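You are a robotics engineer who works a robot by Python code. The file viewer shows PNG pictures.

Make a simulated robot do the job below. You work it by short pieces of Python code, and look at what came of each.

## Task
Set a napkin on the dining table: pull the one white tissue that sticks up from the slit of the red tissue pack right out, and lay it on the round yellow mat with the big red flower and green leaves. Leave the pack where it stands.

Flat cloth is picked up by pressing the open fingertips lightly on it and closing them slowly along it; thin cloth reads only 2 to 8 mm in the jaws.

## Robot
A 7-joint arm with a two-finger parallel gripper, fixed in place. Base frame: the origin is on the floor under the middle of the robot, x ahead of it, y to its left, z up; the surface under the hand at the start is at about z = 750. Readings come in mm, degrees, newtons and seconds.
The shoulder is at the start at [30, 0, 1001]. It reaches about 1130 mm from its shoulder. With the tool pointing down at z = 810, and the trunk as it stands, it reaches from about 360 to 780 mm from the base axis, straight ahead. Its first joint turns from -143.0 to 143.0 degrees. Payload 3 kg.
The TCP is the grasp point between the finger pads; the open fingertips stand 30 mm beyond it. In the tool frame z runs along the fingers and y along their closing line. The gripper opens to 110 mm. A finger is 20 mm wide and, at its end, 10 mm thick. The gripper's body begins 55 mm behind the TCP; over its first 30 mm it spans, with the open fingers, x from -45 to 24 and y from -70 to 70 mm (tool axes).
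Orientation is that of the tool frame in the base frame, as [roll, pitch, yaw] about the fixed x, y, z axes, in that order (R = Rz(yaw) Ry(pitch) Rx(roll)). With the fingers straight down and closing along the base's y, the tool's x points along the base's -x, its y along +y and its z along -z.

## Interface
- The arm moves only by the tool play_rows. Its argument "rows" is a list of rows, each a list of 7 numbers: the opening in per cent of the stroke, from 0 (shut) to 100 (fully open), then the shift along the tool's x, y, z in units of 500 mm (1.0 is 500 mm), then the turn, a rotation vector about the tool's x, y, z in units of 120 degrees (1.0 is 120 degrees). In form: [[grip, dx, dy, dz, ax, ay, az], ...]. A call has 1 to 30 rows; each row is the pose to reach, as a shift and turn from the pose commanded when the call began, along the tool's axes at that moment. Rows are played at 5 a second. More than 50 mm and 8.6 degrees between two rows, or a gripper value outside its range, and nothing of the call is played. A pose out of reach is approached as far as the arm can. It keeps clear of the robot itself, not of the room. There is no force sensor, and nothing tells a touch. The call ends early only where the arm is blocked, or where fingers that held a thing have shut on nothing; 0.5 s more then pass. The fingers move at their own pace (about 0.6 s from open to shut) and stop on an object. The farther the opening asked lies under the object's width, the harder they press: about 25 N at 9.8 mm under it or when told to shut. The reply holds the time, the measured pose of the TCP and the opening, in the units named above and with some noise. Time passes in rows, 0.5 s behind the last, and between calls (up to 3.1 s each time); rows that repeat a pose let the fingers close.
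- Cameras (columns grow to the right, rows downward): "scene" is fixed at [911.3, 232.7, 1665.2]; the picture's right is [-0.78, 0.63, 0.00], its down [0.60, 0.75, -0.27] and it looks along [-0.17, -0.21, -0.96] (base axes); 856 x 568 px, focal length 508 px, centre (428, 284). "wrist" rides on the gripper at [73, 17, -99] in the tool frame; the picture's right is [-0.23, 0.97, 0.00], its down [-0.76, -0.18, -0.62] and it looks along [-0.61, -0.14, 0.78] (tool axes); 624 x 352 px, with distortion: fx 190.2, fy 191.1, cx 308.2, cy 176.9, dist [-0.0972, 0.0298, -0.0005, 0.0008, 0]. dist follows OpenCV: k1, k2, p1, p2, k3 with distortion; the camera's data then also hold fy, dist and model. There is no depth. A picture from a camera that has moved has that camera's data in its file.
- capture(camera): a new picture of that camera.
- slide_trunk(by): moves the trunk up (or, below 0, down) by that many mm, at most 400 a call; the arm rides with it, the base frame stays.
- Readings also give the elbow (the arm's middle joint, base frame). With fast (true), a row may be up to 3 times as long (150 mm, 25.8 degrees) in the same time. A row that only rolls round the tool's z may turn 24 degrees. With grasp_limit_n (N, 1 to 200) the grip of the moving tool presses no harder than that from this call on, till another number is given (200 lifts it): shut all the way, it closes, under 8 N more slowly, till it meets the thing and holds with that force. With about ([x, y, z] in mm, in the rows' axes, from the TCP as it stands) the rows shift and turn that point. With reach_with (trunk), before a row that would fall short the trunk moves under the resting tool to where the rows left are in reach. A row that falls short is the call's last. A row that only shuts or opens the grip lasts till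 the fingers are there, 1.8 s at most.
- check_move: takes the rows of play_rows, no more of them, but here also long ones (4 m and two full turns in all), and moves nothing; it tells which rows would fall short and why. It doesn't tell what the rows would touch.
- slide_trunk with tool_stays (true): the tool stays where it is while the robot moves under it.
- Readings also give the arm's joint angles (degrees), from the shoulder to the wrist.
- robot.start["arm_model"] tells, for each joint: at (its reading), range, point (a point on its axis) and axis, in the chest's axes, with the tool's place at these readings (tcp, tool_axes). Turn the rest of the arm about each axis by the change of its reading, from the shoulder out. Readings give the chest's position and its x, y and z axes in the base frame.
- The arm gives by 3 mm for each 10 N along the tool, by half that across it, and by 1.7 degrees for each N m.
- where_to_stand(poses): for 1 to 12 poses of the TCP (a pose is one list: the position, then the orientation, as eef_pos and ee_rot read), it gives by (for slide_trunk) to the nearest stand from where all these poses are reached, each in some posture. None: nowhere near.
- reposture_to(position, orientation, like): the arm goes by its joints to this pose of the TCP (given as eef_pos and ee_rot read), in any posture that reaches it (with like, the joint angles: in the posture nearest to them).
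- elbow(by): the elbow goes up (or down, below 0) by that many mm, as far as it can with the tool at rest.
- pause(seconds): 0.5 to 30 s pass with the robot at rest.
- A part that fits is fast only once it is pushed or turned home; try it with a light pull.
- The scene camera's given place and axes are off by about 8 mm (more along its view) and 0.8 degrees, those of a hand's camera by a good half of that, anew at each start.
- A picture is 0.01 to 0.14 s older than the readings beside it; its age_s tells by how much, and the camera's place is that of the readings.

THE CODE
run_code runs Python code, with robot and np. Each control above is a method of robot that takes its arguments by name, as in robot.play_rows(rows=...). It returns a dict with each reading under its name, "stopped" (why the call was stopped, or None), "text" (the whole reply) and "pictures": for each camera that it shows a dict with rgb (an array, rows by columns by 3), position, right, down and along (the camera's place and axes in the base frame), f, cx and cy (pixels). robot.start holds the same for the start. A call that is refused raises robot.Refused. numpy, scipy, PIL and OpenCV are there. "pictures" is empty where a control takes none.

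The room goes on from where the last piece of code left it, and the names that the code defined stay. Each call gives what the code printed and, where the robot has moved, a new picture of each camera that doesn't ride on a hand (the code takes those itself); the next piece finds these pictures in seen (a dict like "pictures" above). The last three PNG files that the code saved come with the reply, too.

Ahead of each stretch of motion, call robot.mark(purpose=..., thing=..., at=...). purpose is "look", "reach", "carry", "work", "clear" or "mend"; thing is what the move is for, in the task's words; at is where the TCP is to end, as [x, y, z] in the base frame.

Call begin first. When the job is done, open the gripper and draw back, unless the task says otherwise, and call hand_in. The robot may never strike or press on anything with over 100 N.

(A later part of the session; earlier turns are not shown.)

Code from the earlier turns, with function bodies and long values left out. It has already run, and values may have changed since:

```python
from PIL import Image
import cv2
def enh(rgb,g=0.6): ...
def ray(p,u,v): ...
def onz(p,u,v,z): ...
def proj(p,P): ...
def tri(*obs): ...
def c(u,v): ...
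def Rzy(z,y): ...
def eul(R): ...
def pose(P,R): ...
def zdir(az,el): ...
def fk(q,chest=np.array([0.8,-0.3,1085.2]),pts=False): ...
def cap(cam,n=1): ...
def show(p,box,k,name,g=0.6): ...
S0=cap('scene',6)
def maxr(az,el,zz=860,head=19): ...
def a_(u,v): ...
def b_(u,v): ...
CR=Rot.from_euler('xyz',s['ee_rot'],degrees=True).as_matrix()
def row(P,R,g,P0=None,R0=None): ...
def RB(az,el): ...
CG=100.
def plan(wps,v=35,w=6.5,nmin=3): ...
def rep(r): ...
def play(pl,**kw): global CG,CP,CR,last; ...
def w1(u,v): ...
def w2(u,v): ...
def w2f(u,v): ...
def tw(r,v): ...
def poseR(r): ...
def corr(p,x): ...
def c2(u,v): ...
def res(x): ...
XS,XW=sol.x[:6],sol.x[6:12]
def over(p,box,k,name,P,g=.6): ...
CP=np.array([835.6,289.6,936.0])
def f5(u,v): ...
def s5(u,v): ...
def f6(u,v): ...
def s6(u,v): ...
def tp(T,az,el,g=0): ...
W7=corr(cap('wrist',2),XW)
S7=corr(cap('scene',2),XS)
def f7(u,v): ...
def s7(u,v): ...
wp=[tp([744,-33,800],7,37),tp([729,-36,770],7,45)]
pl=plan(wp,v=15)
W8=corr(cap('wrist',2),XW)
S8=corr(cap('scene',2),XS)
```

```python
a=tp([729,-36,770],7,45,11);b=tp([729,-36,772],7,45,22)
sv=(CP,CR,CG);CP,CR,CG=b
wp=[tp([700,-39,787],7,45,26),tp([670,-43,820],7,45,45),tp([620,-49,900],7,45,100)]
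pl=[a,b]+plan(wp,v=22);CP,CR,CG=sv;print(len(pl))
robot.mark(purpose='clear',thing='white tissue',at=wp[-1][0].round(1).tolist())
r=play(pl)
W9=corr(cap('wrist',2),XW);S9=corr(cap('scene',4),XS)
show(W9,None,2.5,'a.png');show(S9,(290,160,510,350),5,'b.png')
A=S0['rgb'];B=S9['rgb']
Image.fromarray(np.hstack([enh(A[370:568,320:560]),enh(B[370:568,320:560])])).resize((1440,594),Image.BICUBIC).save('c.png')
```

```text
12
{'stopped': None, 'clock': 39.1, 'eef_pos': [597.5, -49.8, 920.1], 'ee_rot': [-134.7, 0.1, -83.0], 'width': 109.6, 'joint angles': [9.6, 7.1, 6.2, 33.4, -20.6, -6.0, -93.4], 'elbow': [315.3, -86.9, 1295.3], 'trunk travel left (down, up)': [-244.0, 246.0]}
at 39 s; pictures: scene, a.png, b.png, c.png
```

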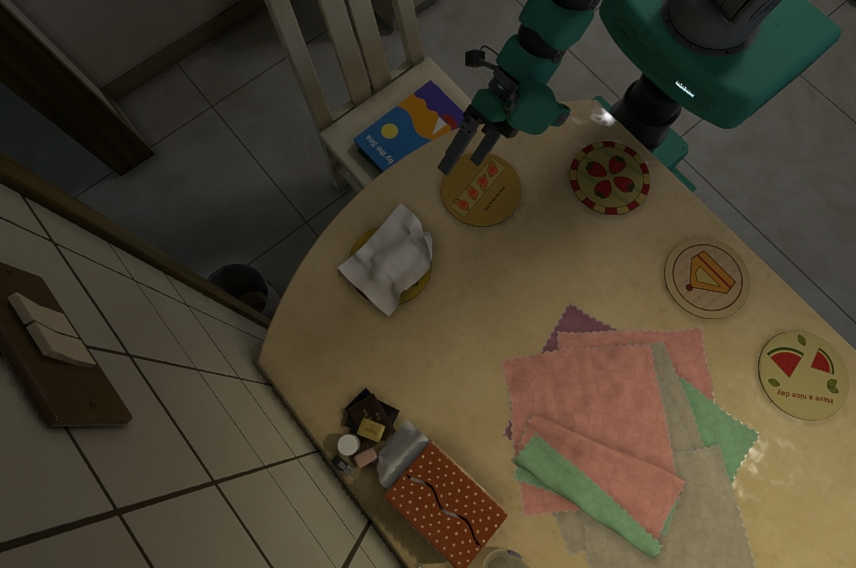

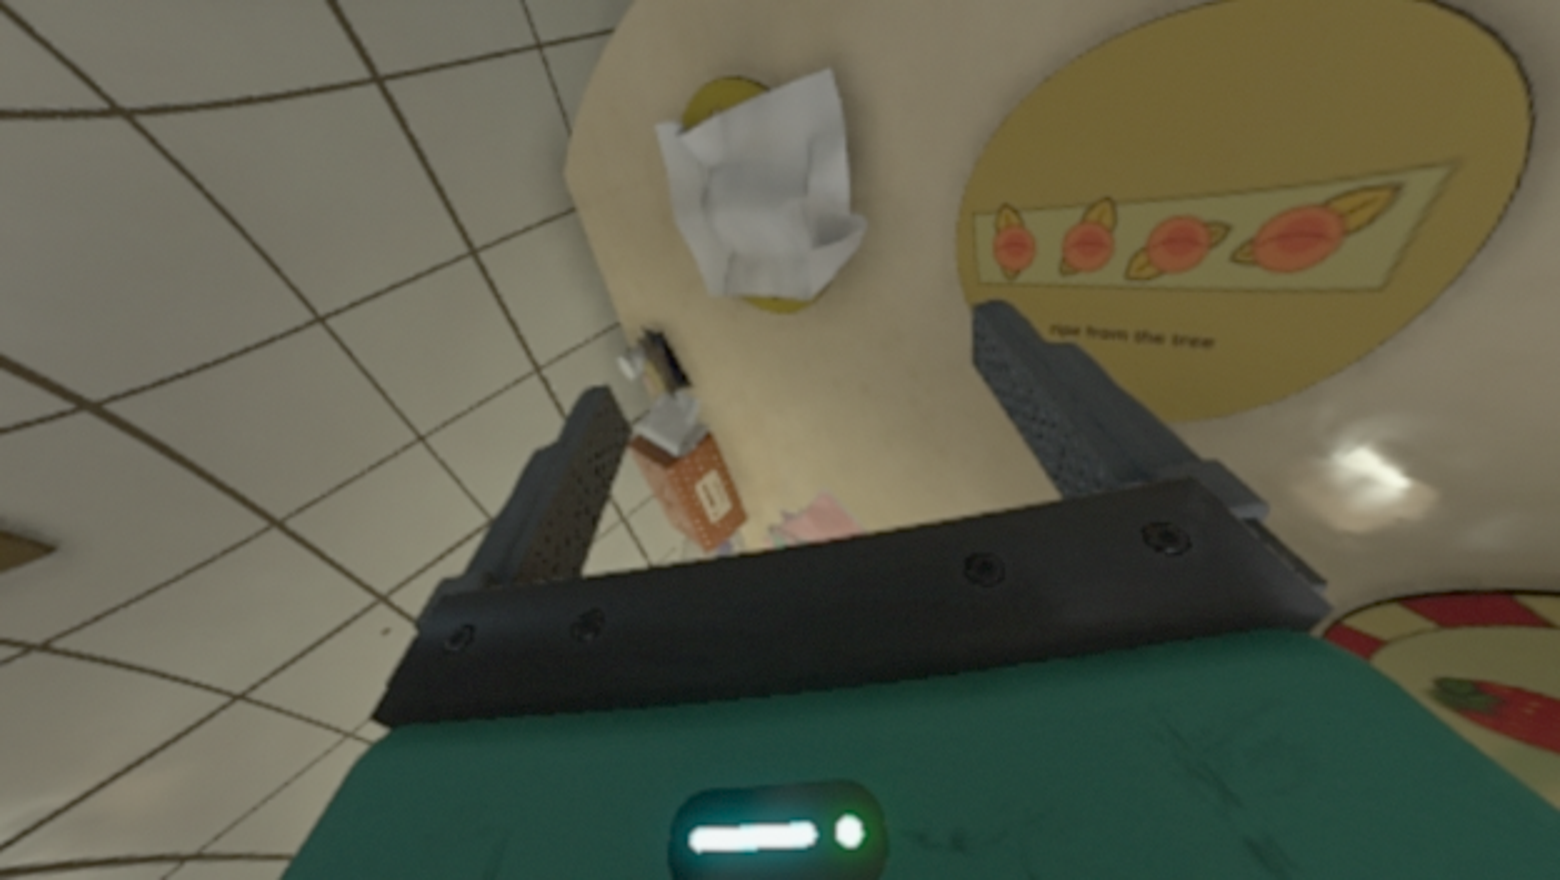

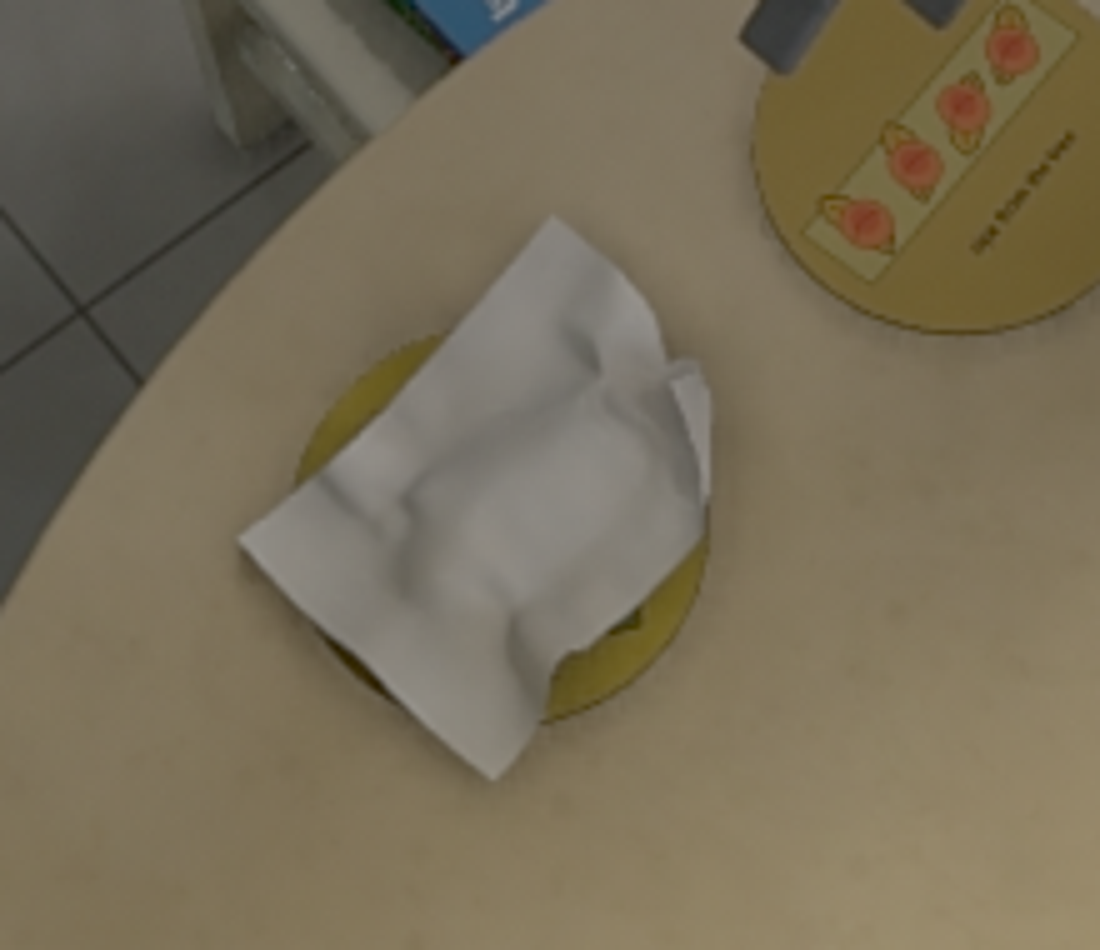

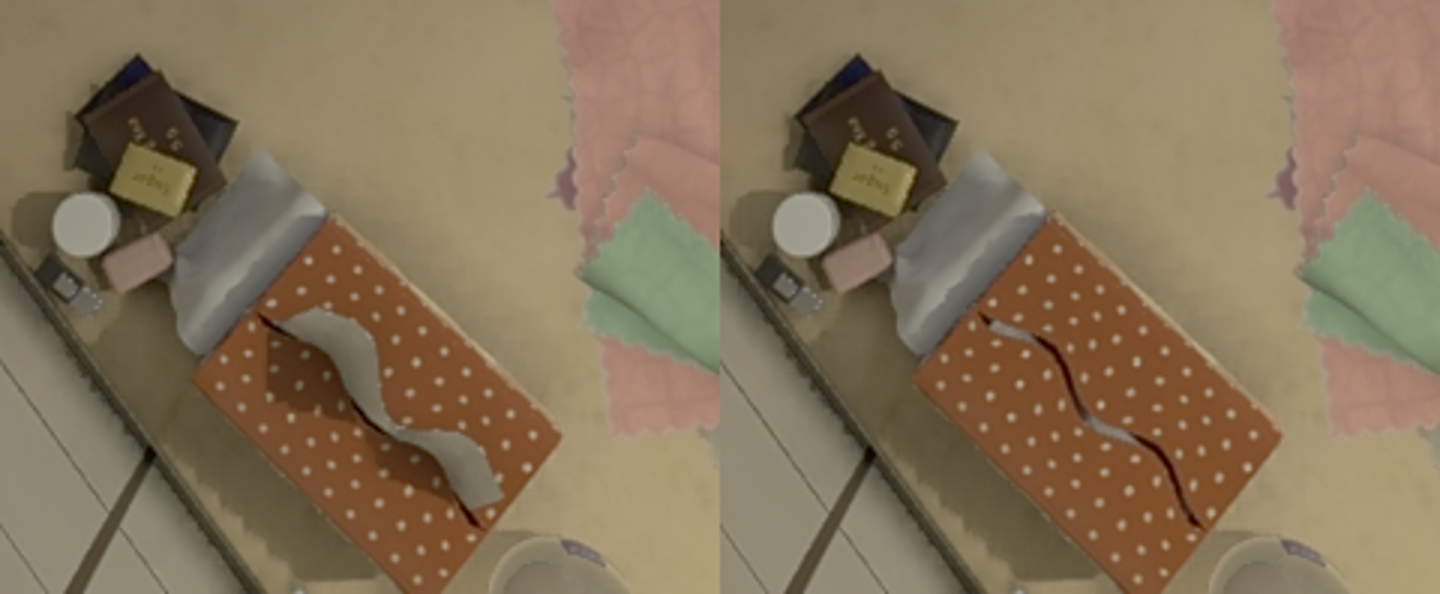

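```python
W10=corr(cap('wrist',3),XW);S10=corr(cap('scene',3),XS)
show(W10,(240,10,380,140),7,'a.png');show(S10,(320,190,460,330),7,'b.png')
print(np.abs(S10['rgb']-S9['rgb'])[200:320,335:440].mean())
poly=np.array([onz(S9,290+u/5-.5,160+v/5-.5,758)[:2] for u,v in[(238,540),(380,412),(553,215),(650,305),(708,390),(703,535),(555,665),(545,710),(493,782)]],np.float32)
m=cv2.moments(poly);print('centroid',m['m10']/m['m00'],m['m01']/m['m00'])
print('curl',tri((W9,812/2.5-.5,248/2.5-.5),(S9,290+670/5-.5,160+380/5-.5)))
```

```text
0.4639065255731922
centroid 782.9591644963053 -37.12753764018026
curl (array([712.9, -26.7, 778.9]), [0.9, 0.9])
at 39 s; pictures: a.png, b.png
```

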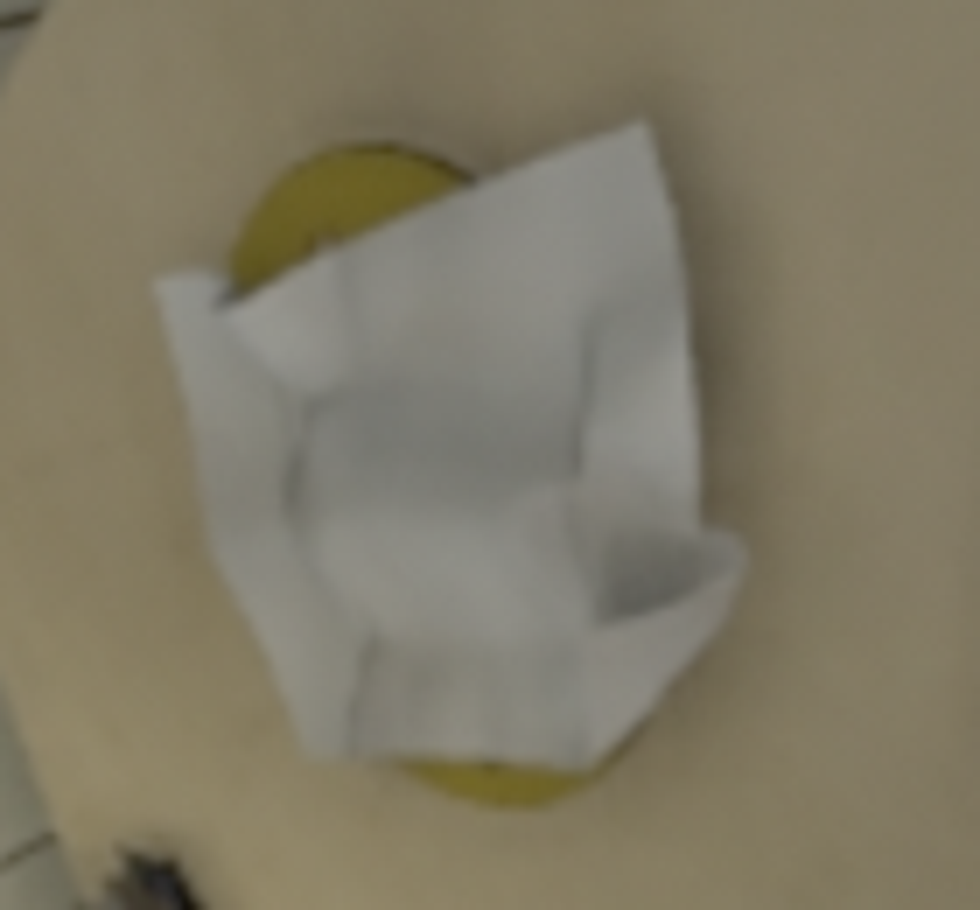

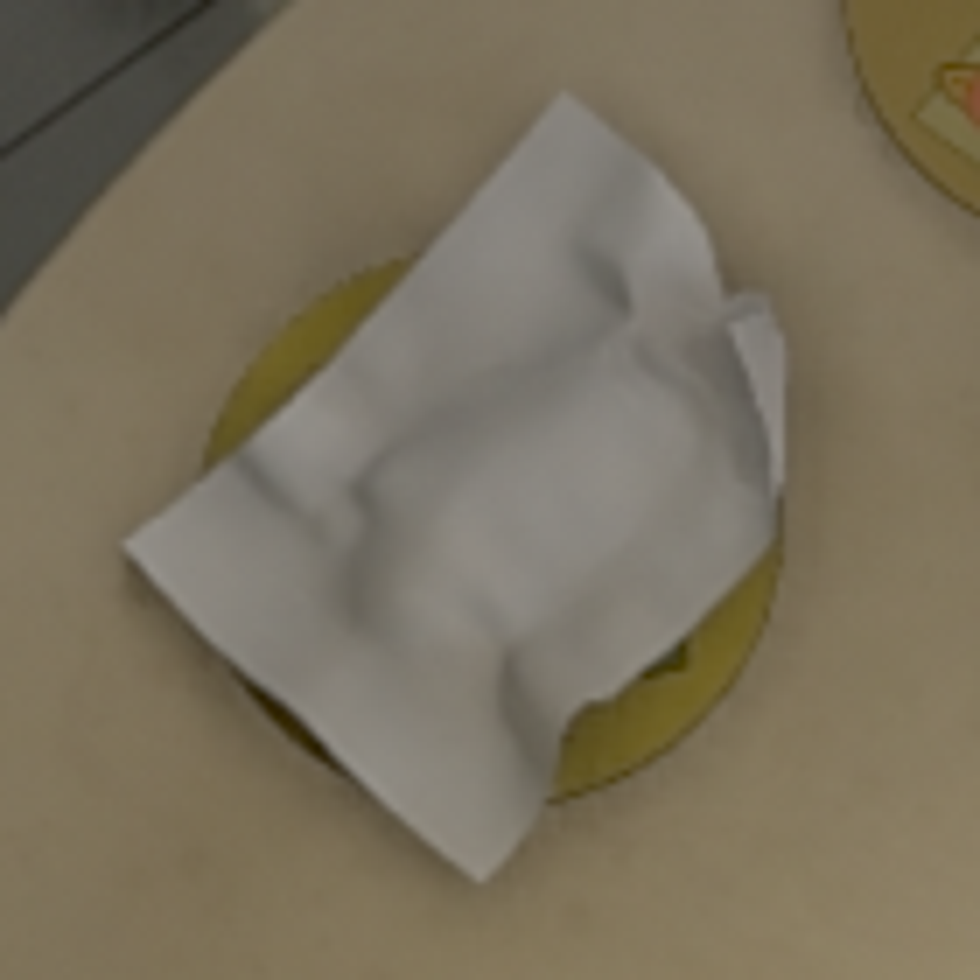

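Request:
hand_in()

```text
Handed in.
```

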